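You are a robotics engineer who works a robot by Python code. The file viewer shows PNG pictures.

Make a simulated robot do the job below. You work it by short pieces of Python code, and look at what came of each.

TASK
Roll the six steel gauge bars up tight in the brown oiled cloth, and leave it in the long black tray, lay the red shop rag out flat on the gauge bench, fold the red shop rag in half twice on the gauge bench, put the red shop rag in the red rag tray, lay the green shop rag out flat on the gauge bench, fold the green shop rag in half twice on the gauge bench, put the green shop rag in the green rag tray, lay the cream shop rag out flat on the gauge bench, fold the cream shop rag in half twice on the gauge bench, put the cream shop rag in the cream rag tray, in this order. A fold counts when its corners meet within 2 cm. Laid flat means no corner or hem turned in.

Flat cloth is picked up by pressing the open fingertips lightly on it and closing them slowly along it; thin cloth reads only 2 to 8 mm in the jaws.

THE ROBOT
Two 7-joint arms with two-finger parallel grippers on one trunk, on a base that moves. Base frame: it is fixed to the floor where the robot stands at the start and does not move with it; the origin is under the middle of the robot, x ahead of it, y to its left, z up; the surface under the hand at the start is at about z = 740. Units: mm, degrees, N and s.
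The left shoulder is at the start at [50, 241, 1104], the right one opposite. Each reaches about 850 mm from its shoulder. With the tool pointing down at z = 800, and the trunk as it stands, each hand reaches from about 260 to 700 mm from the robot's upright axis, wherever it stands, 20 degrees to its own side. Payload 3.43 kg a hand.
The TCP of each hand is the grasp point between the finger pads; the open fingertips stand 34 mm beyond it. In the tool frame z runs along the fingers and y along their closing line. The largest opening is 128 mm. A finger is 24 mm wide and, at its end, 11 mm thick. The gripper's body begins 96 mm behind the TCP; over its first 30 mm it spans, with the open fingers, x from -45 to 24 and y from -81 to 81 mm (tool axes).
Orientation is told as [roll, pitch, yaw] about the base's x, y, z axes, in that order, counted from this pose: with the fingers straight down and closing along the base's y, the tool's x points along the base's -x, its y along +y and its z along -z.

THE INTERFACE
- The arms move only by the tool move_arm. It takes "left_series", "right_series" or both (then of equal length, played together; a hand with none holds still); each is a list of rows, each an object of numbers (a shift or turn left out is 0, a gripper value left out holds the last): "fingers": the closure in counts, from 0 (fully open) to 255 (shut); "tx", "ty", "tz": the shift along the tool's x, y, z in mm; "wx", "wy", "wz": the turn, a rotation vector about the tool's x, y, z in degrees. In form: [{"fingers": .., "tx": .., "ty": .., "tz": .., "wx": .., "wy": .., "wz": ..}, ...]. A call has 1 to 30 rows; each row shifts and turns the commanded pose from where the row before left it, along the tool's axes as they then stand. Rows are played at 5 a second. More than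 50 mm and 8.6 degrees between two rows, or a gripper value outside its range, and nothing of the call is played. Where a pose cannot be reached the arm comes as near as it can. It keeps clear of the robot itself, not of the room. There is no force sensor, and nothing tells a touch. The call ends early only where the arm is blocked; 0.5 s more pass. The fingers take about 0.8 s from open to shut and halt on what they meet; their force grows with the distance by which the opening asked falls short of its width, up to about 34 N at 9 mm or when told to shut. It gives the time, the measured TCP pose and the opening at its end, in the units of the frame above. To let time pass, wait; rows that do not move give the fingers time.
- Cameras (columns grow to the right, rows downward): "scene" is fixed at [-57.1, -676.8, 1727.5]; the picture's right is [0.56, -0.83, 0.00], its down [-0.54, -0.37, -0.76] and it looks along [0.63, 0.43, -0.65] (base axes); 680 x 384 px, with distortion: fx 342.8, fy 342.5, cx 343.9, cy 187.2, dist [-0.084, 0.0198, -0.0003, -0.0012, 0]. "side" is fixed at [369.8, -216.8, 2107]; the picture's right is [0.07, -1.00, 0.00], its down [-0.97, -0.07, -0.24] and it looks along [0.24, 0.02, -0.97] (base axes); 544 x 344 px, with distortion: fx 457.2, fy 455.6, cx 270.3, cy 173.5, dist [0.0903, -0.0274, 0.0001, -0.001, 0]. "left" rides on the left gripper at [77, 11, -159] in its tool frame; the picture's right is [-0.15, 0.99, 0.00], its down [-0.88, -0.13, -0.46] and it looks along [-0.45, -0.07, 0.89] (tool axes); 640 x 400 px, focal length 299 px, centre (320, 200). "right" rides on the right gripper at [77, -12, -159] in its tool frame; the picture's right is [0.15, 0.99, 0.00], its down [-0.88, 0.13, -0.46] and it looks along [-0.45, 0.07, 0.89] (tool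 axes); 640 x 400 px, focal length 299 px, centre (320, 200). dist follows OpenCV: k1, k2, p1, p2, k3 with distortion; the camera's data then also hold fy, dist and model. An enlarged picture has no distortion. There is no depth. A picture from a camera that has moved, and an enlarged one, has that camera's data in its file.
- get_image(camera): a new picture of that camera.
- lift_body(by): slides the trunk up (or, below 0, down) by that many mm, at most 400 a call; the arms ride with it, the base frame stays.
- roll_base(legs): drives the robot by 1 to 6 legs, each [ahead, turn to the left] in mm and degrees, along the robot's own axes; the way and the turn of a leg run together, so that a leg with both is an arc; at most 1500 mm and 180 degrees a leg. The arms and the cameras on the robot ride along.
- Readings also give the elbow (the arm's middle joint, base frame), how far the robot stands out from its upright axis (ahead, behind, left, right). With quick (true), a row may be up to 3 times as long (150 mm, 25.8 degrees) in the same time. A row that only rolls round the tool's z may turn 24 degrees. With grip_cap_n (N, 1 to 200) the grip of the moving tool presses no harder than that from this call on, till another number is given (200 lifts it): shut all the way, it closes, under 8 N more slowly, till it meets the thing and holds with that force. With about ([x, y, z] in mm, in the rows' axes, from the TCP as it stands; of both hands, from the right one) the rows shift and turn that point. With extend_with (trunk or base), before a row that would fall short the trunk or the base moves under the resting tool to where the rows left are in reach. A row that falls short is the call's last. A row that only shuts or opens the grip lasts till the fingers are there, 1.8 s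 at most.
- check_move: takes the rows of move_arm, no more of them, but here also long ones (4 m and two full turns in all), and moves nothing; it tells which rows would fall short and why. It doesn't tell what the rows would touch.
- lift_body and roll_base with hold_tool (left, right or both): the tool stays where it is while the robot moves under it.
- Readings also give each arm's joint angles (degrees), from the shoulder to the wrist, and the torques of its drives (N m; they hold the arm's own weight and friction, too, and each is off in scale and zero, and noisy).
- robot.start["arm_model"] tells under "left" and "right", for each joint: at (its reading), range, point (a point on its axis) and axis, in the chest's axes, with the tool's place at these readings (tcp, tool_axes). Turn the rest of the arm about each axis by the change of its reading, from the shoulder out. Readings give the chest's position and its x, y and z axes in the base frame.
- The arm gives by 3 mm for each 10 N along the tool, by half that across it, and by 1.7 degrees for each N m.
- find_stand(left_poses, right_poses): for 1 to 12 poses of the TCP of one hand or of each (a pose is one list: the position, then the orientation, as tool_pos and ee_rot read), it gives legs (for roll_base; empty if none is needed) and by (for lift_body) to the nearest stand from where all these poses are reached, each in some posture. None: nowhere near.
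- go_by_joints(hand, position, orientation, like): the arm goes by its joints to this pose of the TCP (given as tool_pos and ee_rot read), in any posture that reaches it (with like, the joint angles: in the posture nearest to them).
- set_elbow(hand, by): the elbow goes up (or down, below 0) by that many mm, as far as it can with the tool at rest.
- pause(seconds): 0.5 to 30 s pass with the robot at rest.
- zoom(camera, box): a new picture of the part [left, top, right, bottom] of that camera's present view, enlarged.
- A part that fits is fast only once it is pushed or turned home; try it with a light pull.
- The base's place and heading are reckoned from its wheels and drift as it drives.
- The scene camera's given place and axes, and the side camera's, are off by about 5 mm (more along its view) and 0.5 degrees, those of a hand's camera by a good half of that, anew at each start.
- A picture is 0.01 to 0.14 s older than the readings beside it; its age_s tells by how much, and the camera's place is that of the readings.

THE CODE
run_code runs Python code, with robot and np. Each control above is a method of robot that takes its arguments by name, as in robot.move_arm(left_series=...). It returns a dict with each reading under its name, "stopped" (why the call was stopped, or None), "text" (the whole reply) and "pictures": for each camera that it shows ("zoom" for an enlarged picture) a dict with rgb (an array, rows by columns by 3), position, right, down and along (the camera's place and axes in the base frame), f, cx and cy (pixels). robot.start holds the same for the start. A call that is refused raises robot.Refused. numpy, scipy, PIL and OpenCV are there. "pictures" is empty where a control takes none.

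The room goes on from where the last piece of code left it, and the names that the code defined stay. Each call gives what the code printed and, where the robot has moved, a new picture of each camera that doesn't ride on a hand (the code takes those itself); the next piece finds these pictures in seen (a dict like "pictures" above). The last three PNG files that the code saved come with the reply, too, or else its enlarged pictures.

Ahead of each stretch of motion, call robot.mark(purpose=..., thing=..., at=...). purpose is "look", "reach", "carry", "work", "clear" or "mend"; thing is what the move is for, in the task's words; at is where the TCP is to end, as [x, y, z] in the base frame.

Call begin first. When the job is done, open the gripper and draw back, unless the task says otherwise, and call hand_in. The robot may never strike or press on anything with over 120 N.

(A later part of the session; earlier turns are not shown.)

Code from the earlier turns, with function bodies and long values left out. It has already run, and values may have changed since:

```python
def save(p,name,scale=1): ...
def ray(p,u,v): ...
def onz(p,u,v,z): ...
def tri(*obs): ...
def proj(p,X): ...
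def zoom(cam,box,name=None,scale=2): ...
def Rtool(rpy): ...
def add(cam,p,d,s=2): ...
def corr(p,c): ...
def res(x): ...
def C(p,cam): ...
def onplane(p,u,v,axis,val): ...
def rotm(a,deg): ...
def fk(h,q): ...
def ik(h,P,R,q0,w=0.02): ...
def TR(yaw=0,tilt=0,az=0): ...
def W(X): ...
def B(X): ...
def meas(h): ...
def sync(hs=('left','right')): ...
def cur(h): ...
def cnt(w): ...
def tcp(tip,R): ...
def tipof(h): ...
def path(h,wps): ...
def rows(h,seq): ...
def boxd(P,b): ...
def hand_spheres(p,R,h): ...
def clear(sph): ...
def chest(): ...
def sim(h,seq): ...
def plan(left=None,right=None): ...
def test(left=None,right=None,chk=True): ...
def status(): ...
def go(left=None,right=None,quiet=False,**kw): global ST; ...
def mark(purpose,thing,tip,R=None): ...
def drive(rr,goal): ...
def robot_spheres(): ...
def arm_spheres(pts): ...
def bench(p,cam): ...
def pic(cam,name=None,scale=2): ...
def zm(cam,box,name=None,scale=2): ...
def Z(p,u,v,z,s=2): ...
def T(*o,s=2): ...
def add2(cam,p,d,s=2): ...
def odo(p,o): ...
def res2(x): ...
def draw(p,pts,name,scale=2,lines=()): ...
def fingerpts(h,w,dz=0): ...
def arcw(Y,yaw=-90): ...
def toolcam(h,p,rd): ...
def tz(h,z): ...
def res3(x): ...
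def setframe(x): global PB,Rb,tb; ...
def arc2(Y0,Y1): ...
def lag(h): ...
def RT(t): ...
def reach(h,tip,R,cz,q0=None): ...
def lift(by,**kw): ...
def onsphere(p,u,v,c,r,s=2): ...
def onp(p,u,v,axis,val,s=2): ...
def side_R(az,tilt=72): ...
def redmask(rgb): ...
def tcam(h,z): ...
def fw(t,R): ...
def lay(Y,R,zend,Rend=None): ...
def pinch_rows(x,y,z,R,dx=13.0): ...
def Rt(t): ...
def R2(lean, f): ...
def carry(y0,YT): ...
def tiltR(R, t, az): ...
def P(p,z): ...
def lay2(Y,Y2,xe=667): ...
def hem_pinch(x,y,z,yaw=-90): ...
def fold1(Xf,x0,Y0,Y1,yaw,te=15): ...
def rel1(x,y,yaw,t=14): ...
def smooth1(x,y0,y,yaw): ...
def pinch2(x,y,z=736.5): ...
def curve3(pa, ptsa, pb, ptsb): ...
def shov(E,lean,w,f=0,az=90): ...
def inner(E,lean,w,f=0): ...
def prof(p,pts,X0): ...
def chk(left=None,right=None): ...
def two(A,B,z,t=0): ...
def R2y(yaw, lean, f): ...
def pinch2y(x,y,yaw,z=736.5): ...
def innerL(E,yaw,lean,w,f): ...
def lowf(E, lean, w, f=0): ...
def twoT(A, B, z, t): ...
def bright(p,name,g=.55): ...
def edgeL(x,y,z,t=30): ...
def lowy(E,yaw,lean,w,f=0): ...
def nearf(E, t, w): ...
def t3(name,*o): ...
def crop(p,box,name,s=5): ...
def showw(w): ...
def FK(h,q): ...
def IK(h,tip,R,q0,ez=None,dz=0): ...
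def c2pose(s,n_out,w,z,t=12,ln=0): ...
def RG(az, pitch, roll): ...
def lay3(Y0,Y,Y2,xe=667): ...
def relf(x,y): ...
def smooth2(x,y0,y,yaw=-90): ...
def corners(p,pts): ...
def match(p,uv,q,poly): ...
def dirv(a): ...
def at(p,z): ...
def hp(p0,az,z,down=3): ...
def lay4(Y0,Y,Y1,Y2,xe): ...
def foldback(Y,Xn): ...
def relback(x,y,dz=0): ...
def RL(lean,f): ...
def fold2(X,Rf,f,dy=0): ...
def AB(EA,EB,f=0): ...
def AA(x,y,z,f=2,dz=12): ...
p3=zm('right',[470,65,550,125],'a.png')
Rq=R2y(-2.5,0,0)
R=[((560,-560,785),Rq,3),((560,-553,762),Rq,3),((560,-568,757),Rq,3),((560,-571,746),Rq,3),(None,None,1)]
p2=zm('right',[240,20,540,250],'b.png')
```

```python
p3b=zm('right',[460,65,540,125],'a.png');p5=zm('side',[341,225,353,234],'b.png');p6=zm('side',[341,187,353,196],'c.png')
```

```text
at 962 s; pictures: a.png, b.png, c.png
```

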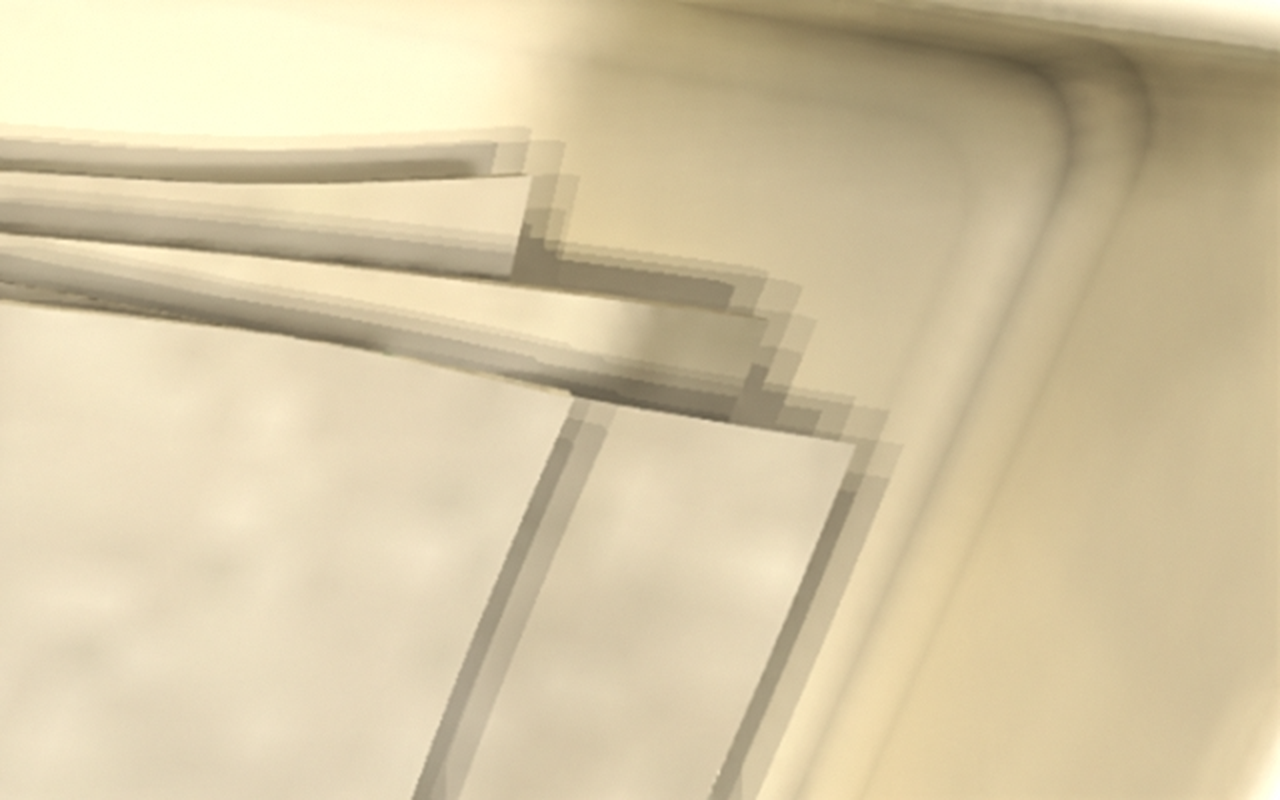

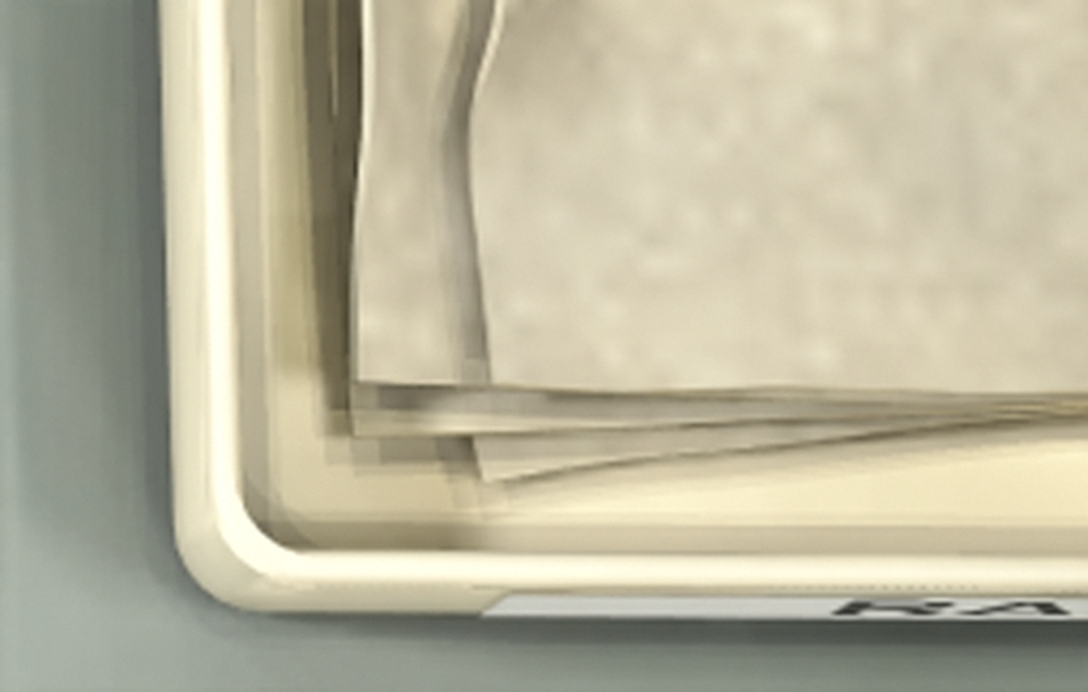

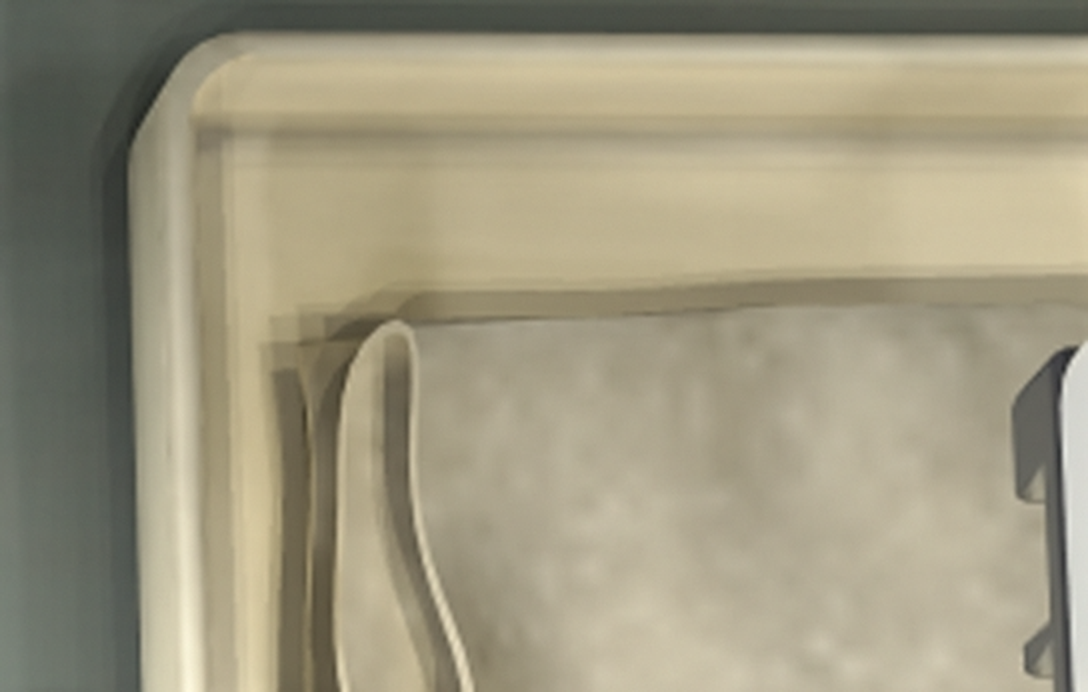

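```python
P={}
P['L1']=t3('L1',(p3b,527,176),(p5,486,479));P['L2']=t3('L2',(p3b,767,318),(p5,354,434));P['L3']=t3('L3',(p3b,855,445),(p5,358,380));P['L4']=t3('L4',(p3b,573,397),(p5,492,383))
import itertools
for a,b in itertools.combinations(P,2): print(a,b,np.linalg.norm((P[a]-P[b])[:2]).round(1),np.linalg.norm(P[a]-P[b]).round(1))
corners(p6,{'farUp':(397,321,757),'farLow':(302,342,746)})
```

```text
L1 [ 491.3 -476.6  752.4] [0.2 0.2]
L2 [ 495.9 -464.4  753.3] [0.1 0.1]
L3 [ 499.9 -463.9  761.8] [0.2 0.2]
L4 [ 499.3 -476.4  761.5] [0.2 0.2]
L1 L2 13.0 13.0
L1 L3 15.3 18.0
L1 L4 7.9 12.1
L2 L3 4.1 9.5
L2 L4 12.4 14.8
L3 L4 12.5 12.5
farUp [ 621.1 -477.6  757. ] farLow [ 621.7 -470.1  746. ]
at 962 s; pictures: none, as the robot has not moved
```

```python
R=[((560,-571,766),Rq,2),((530,-525,772),Rq,3),((515,-506,762),Rq,2),((515,-506,747.5),Rq,3),((507.5,-508,747.5),Rq,3),(None,None,1)]
test(None,R)
mark('mend','cream shop rag',R[4][0],Rq)
go(None,R)
p2=zm('right',[200,90,480,290],'a.png');p3b=zm('right',[360,125,460,195],'b.png');ps=zm('side',[325,175,405,245],'c.png')
```

```text
sim right ik err 0.0 clearance (42, 'compr', 10, 0) q end [  79.   62. -111.  121. -112.   66. -113.] j4 109.0 121.0 |j6| 69.0 |j7| 131.0
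  right 14 rows, max step 23.4 mm 0.0 deg
  hand-hand gap (391, 6)
   every row is in reach
t 965.4
left tip [521.2  41.5 852. ] err [1.  1.2 2. ] 0.6deg w 34.0 elbow [ 342.  285. 1171.] q [  88.   71. -101.  130.   78.  -80. -119.]
right tip [ 507.9 -507.   749.4] err [0.4 1.1 1.9] 0.1deg w 18.9 elbow [ 375. -745. 1146.] q [  82.   61. -114.  121. -111.   66. -113.]
at 965 s; pictures: scene, side, a.png, b.png, c.png
```

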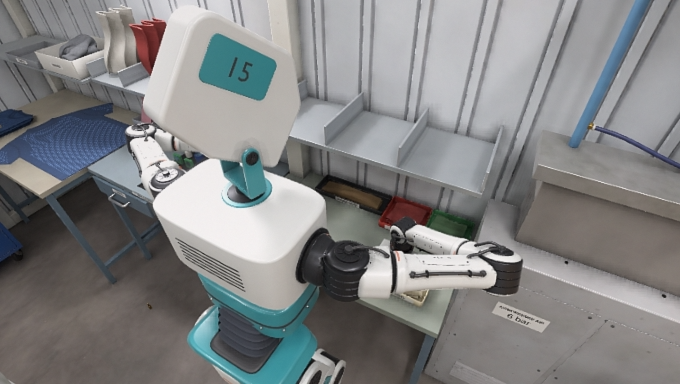

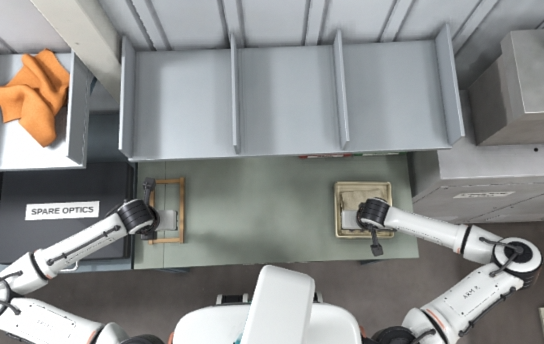

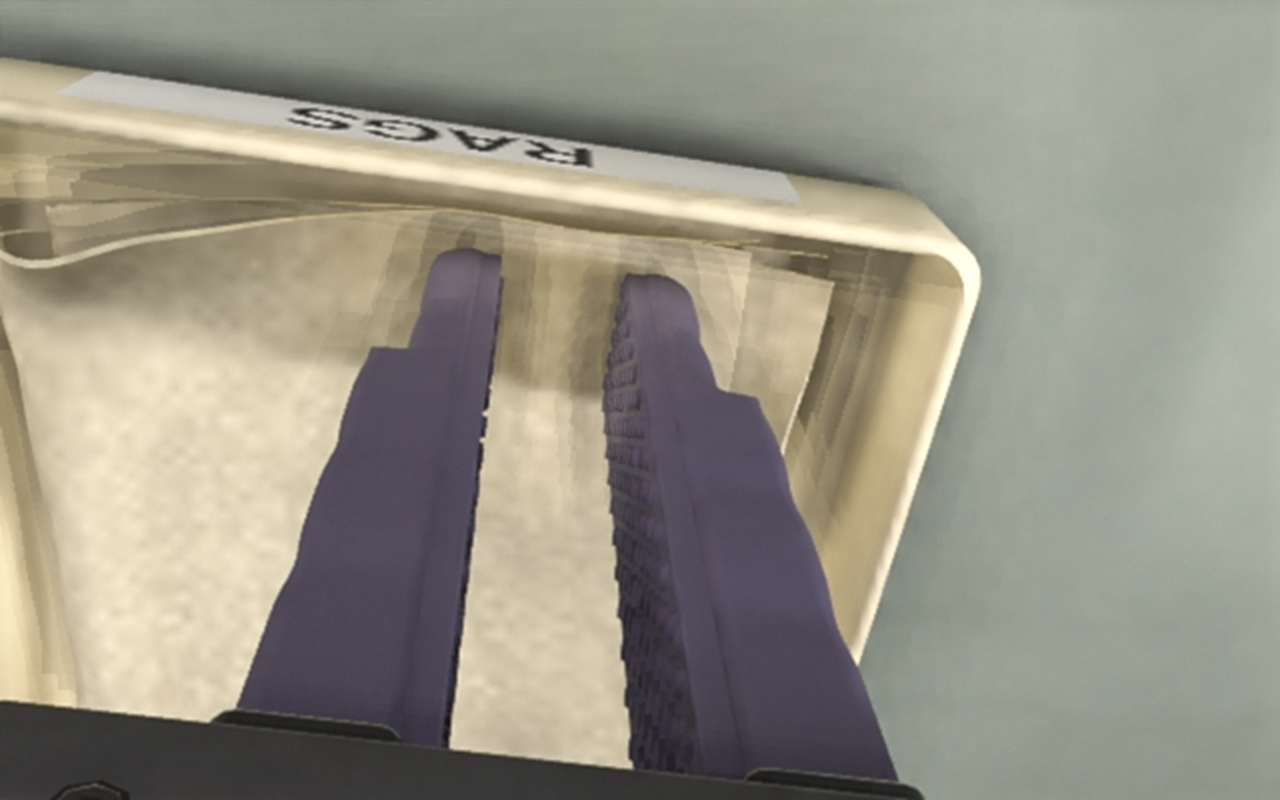

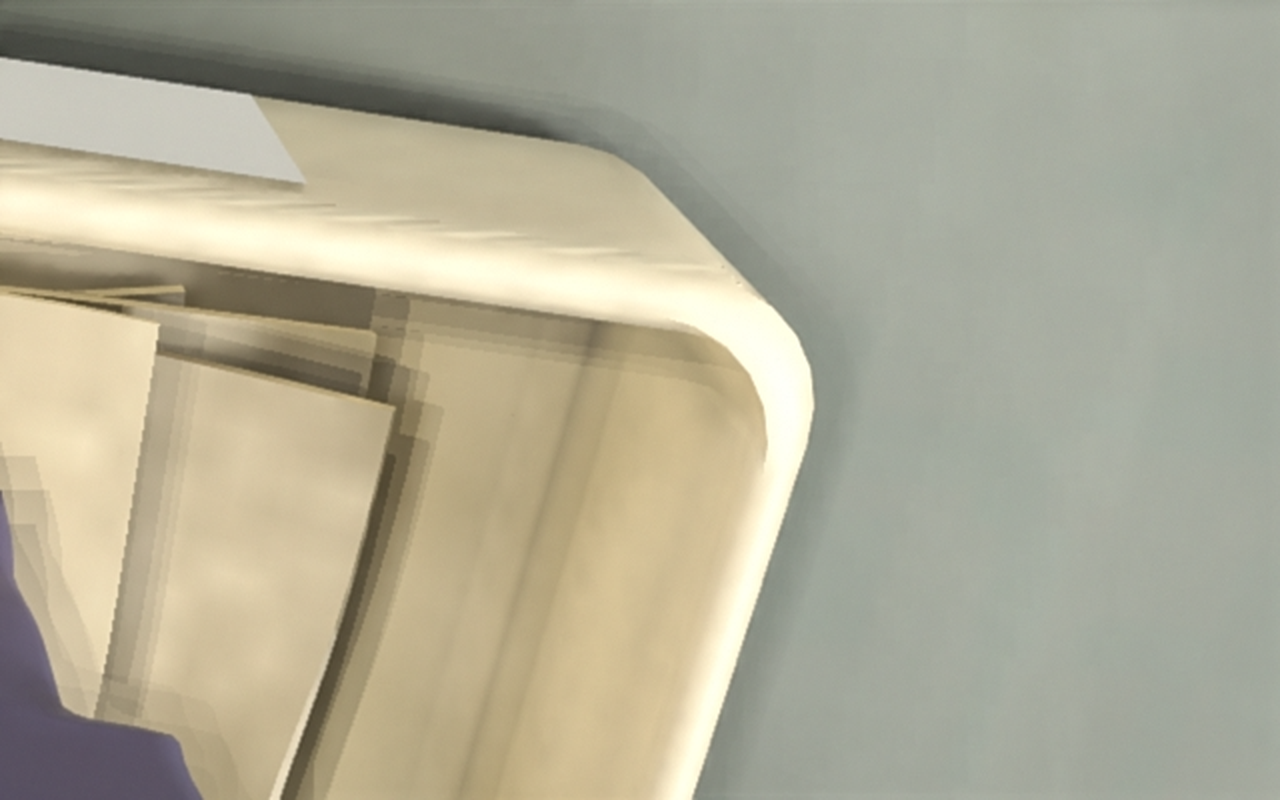

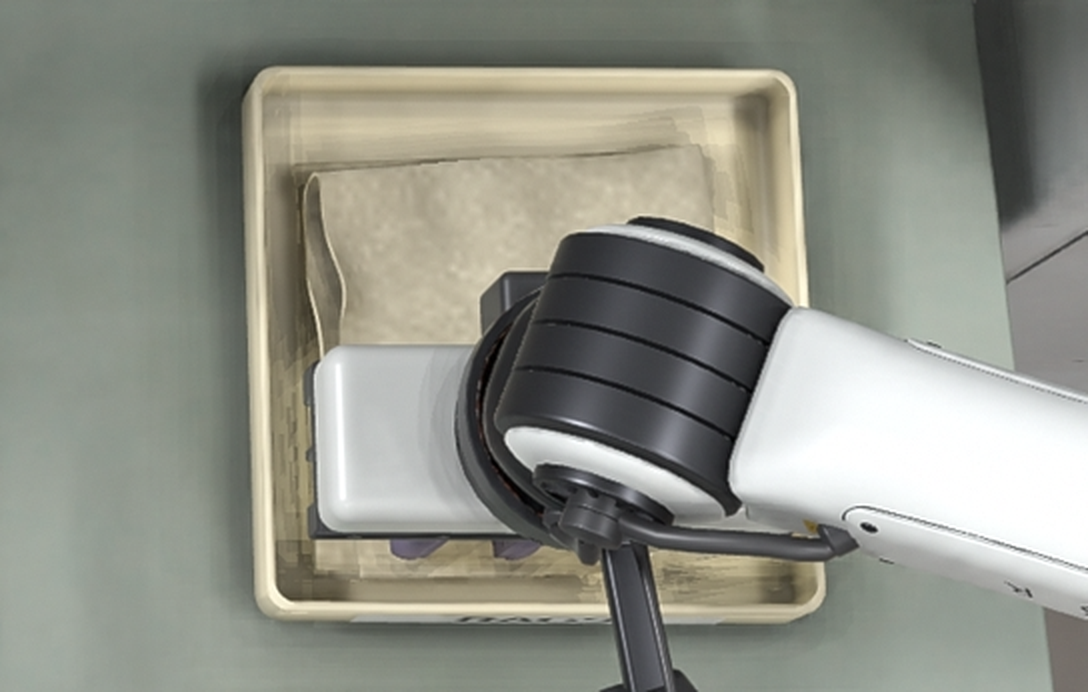

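```python
corners(p3b,{'L1':(183,287,745),'L2':(375,333,748),'L3':(394,406,753),'L4':(158,324,754)})
R=[((507.5,-508,785),Rq,3),((495,-470,835),R2(0,4),3,[50,85,128]),((465,-370,870),R2(0,10),5)]
L=[(None,None,3),(None,None,3,[65,95,128])]
test(L,R)
mark('clear','cream shop rag',R[-1][0],R[-1][1])
go(L,R)
pr=pic('right','a.png');pc=zm('scene',[310,165,490,315],'b.png');ps=zm('side',[325,175,405,245],'c.png')
```

```text
L1 [ 491.1 -474.2  745. ] L2 [ 491.8 -463.1  748. ] L3 [ 494.5 -462.4  753. ] L4 [ 490.7 -477.1  754. ] 
 sim left ik err 0.0 clearance (42, 'shelf', 9, 0) q end [  88.   71. -101.  130.   79.  -79. -119.] j4 130.0 130.0 |j6| 79.0 |j7| 119.0
 sim right ik err 0.0 clearance (96, 'shelf', 8, 2) q end [  92.   39. -103.  143. -109.   84.  -75.] j4 122.0 143.0 |j6| 84.0 |j7| 114.0
  left 11 rows, max step 0.0 mm 0.0 deg
  right 11 rows, max step 26.8 mm 1.6 deg
  hand-hand gap (249, 10)
   every row is in reach
t 967.9
left tip [520.8  41.5 851.8] err [0.6 1.1 1.8] 0.7deg w 127.7 elbow [ 343.  286. 1174.] q [  88.   70. -101.  130.   78.  -79. -119.]
right tip [ 465.6 -369.6  870.8] err [0.8 0.6 0.9] 0.4deg w 127.8 elbow [ 469. -662. 1186.] q [  91.   38. -103.  142. -108.   84.  -75.]
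at 968 s; pictures: scene, side, a.png, b.png, c.png
```

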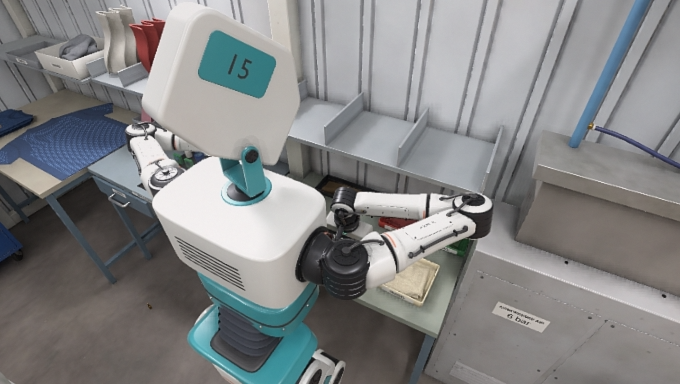

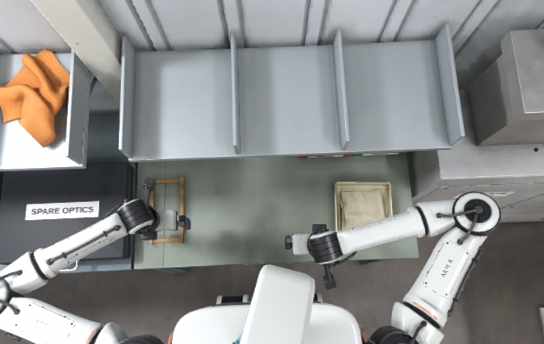

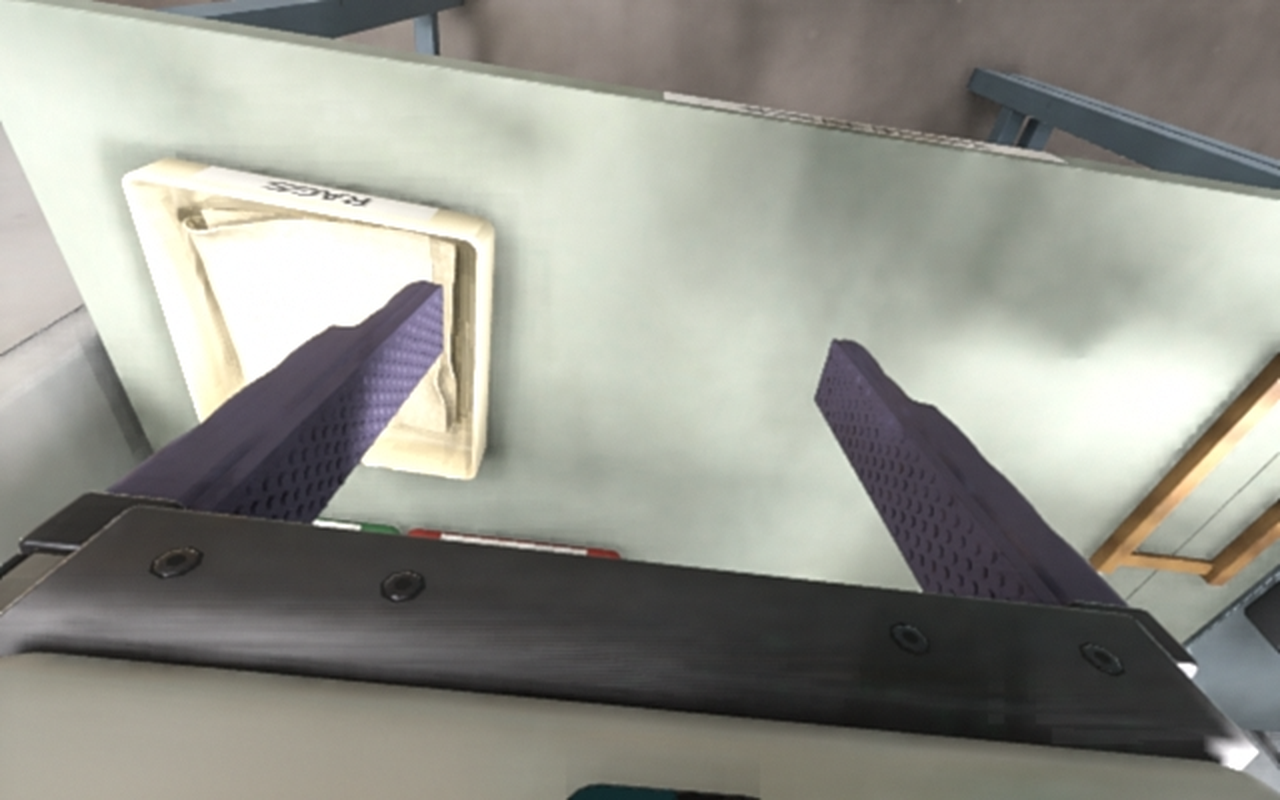

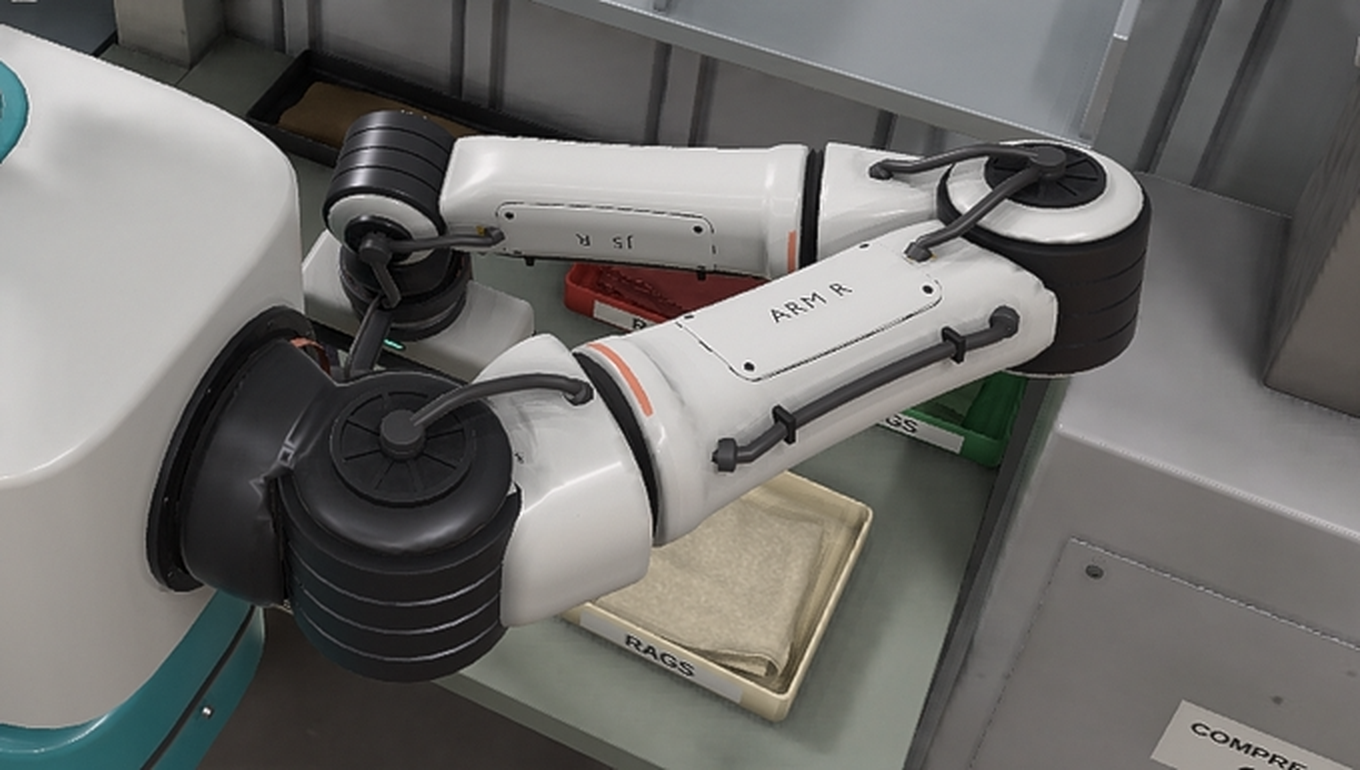

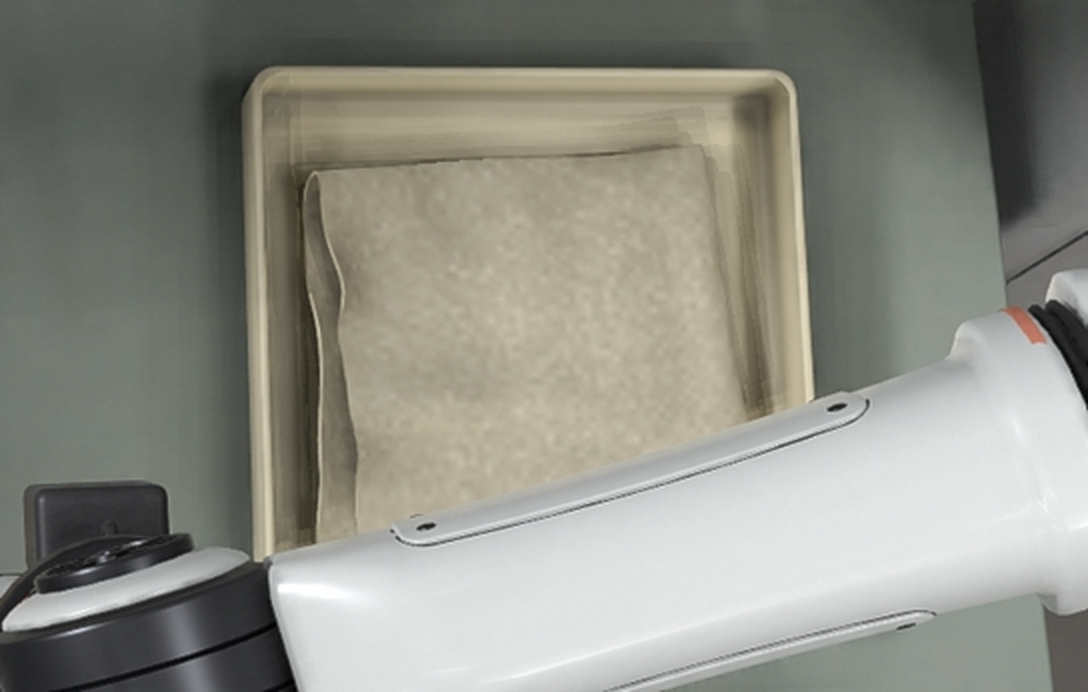

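```python
p3=zm('right',[195,100,255,145],'a.png');p4=zm('right',[195,185,255,230],'b.png');pl=pic('left','c.png')
```

```text
at 968 s; pictures: a.png, b.png, c.png
```

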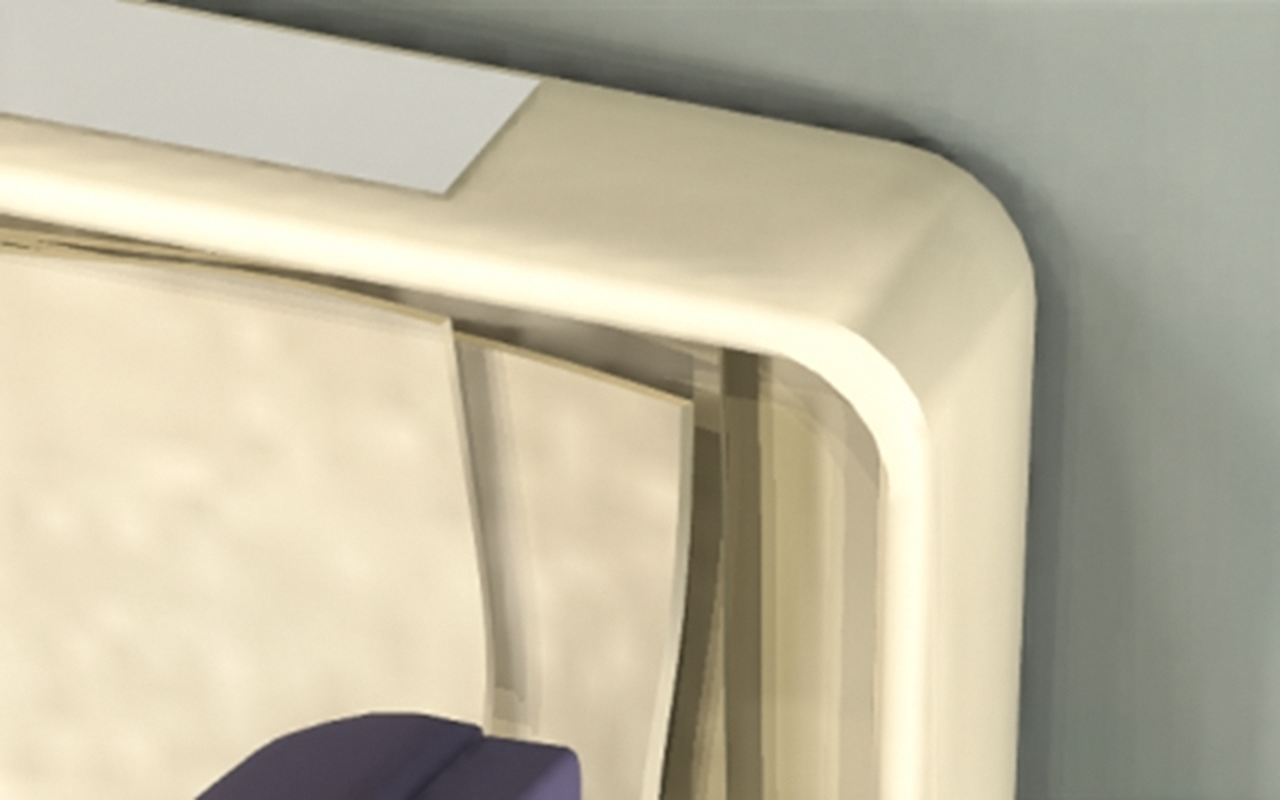

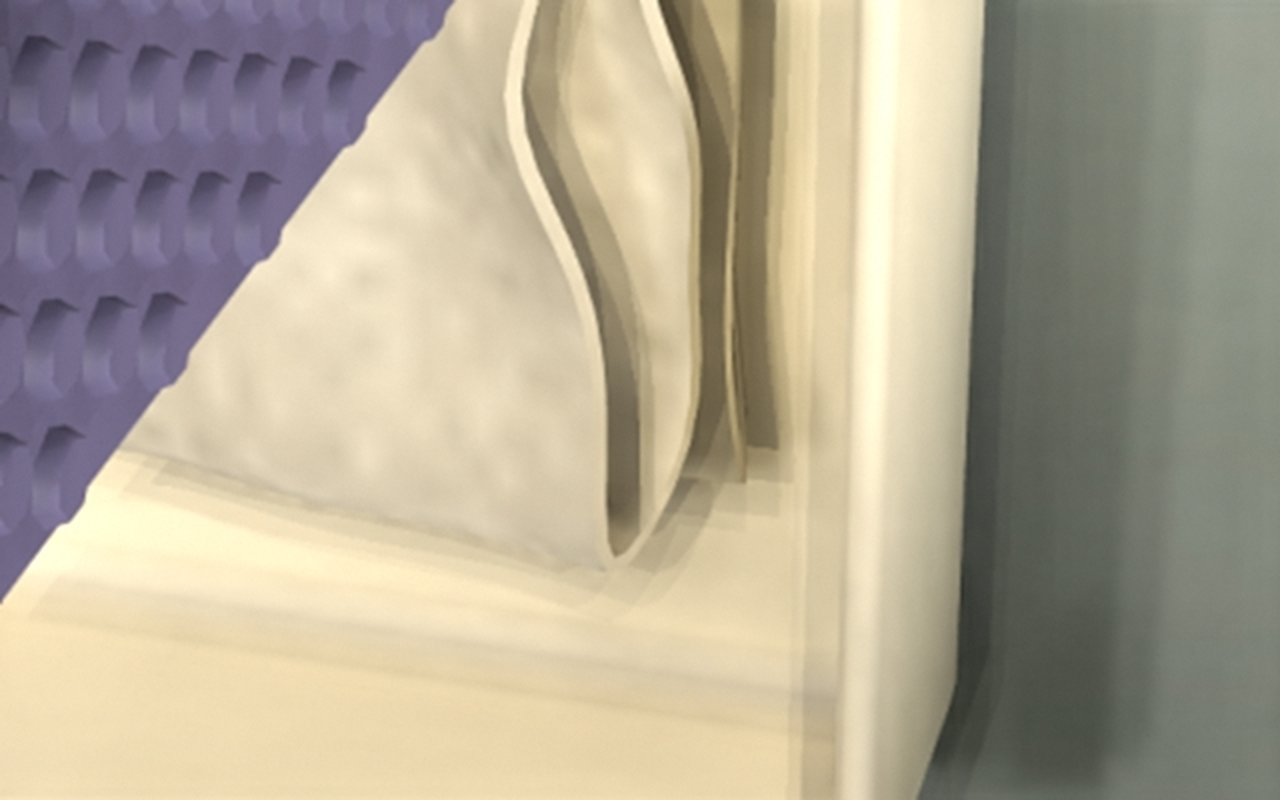

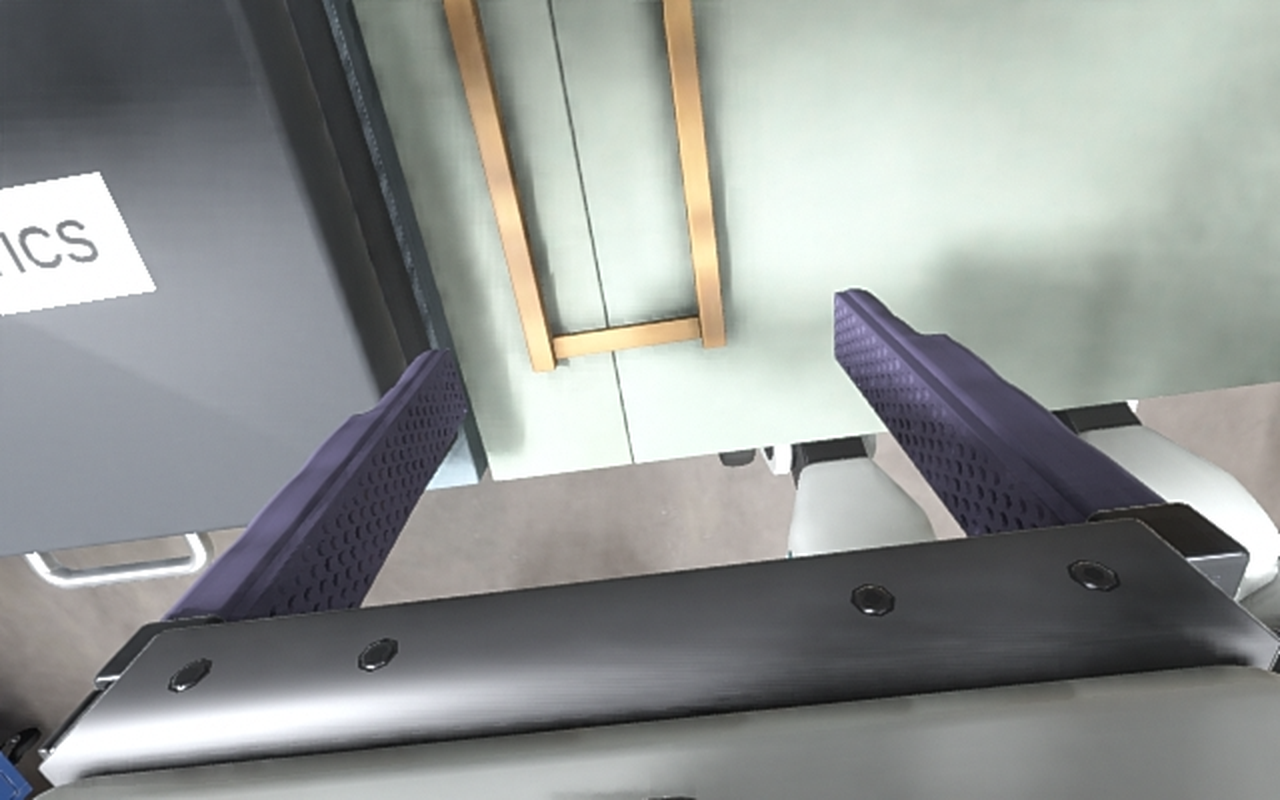

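```python
corners(p3,{'L4':(450,320,754),'L3':(692,404,753),'L2hem':(722,352,748)})
corners(p4,{'farUp':(613,565,756),'farLow':(745,483,746)})
from PIL import Image
for cam,nm in(('scene','a.png'),('side','b.png')):
    a=robot.start['pictures'][cam]['rgb'];b=robot.get_image(camera=cam)['pictures'][cam]['rgb']
    im=Image.fromarray(np.vstack([a,b]).astype('uint8'));im.resize((im.width*2,im.height*2),Image.LANCZOS).save(nm)
```

```text
L4 [ 489.8 -477.   754. ] L3 [ 493.3 -463.6  753. ] L2hem [ 492.1 -463.1  748. ] 
farUp [ 620.8 -473.9  756. ] farLow [ 620.2 -467.1  746. ]
at 968 s; pictures: a.png, b.png
```

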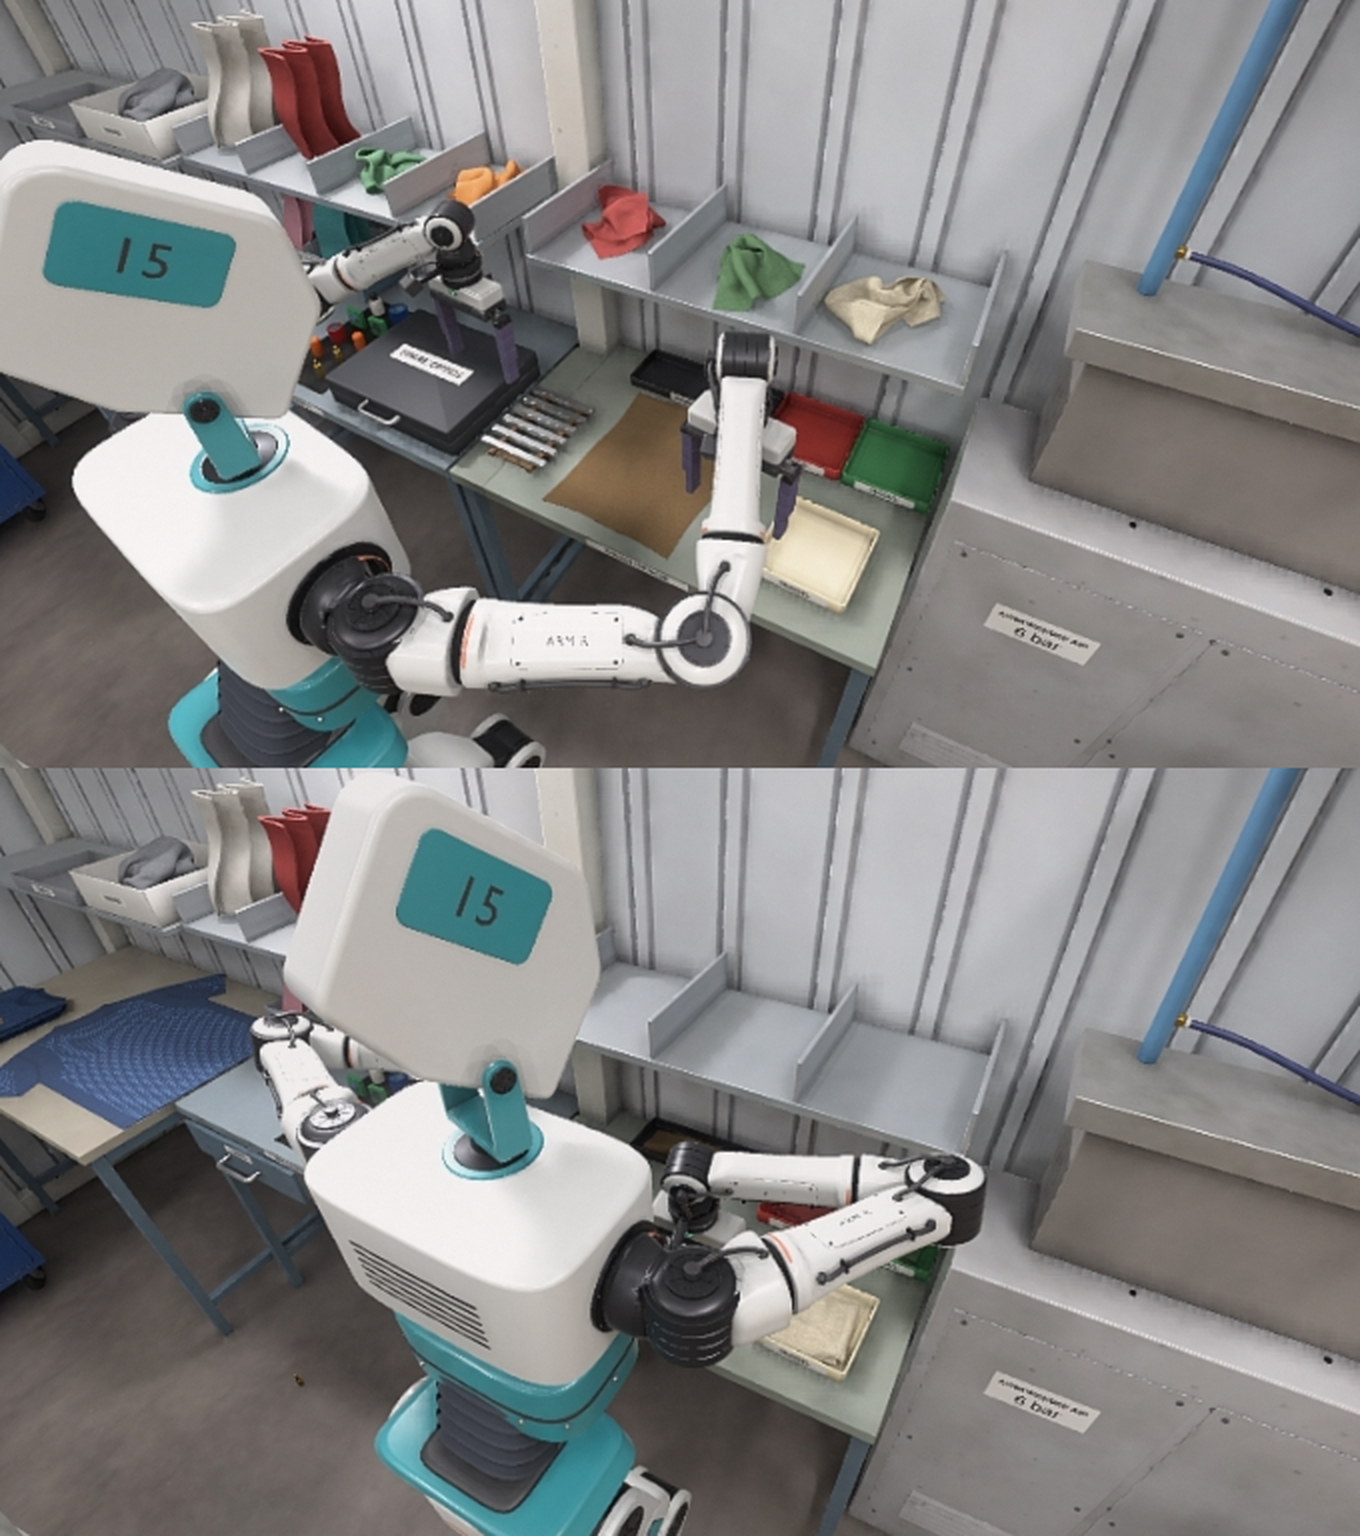

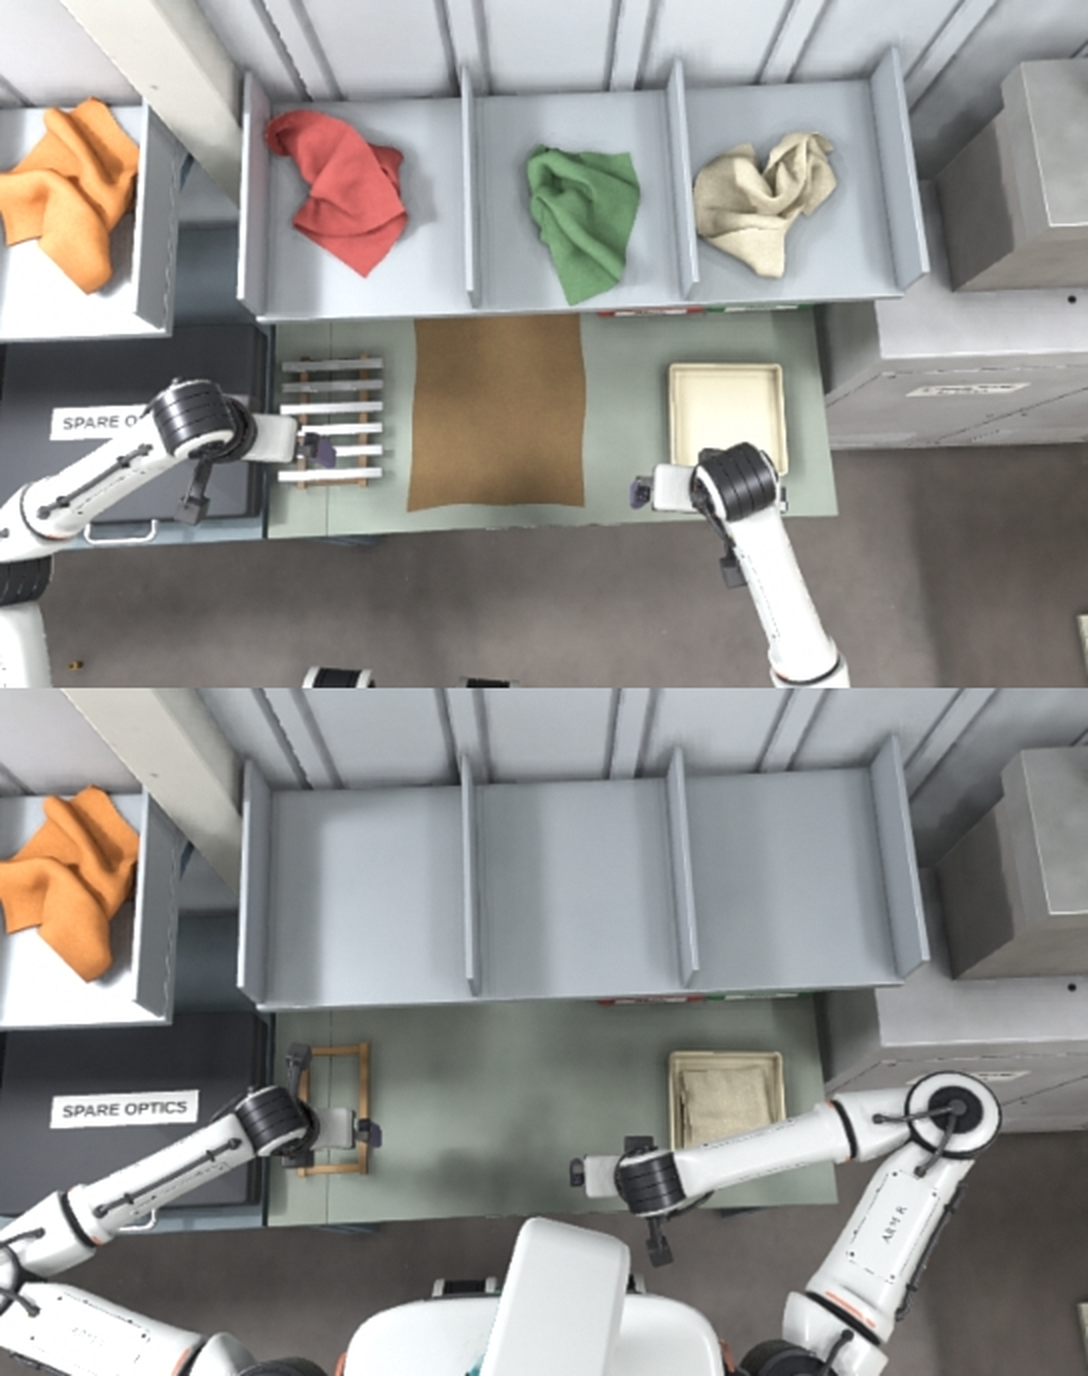

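Request:
hand_in()

```text
Handed in.
```

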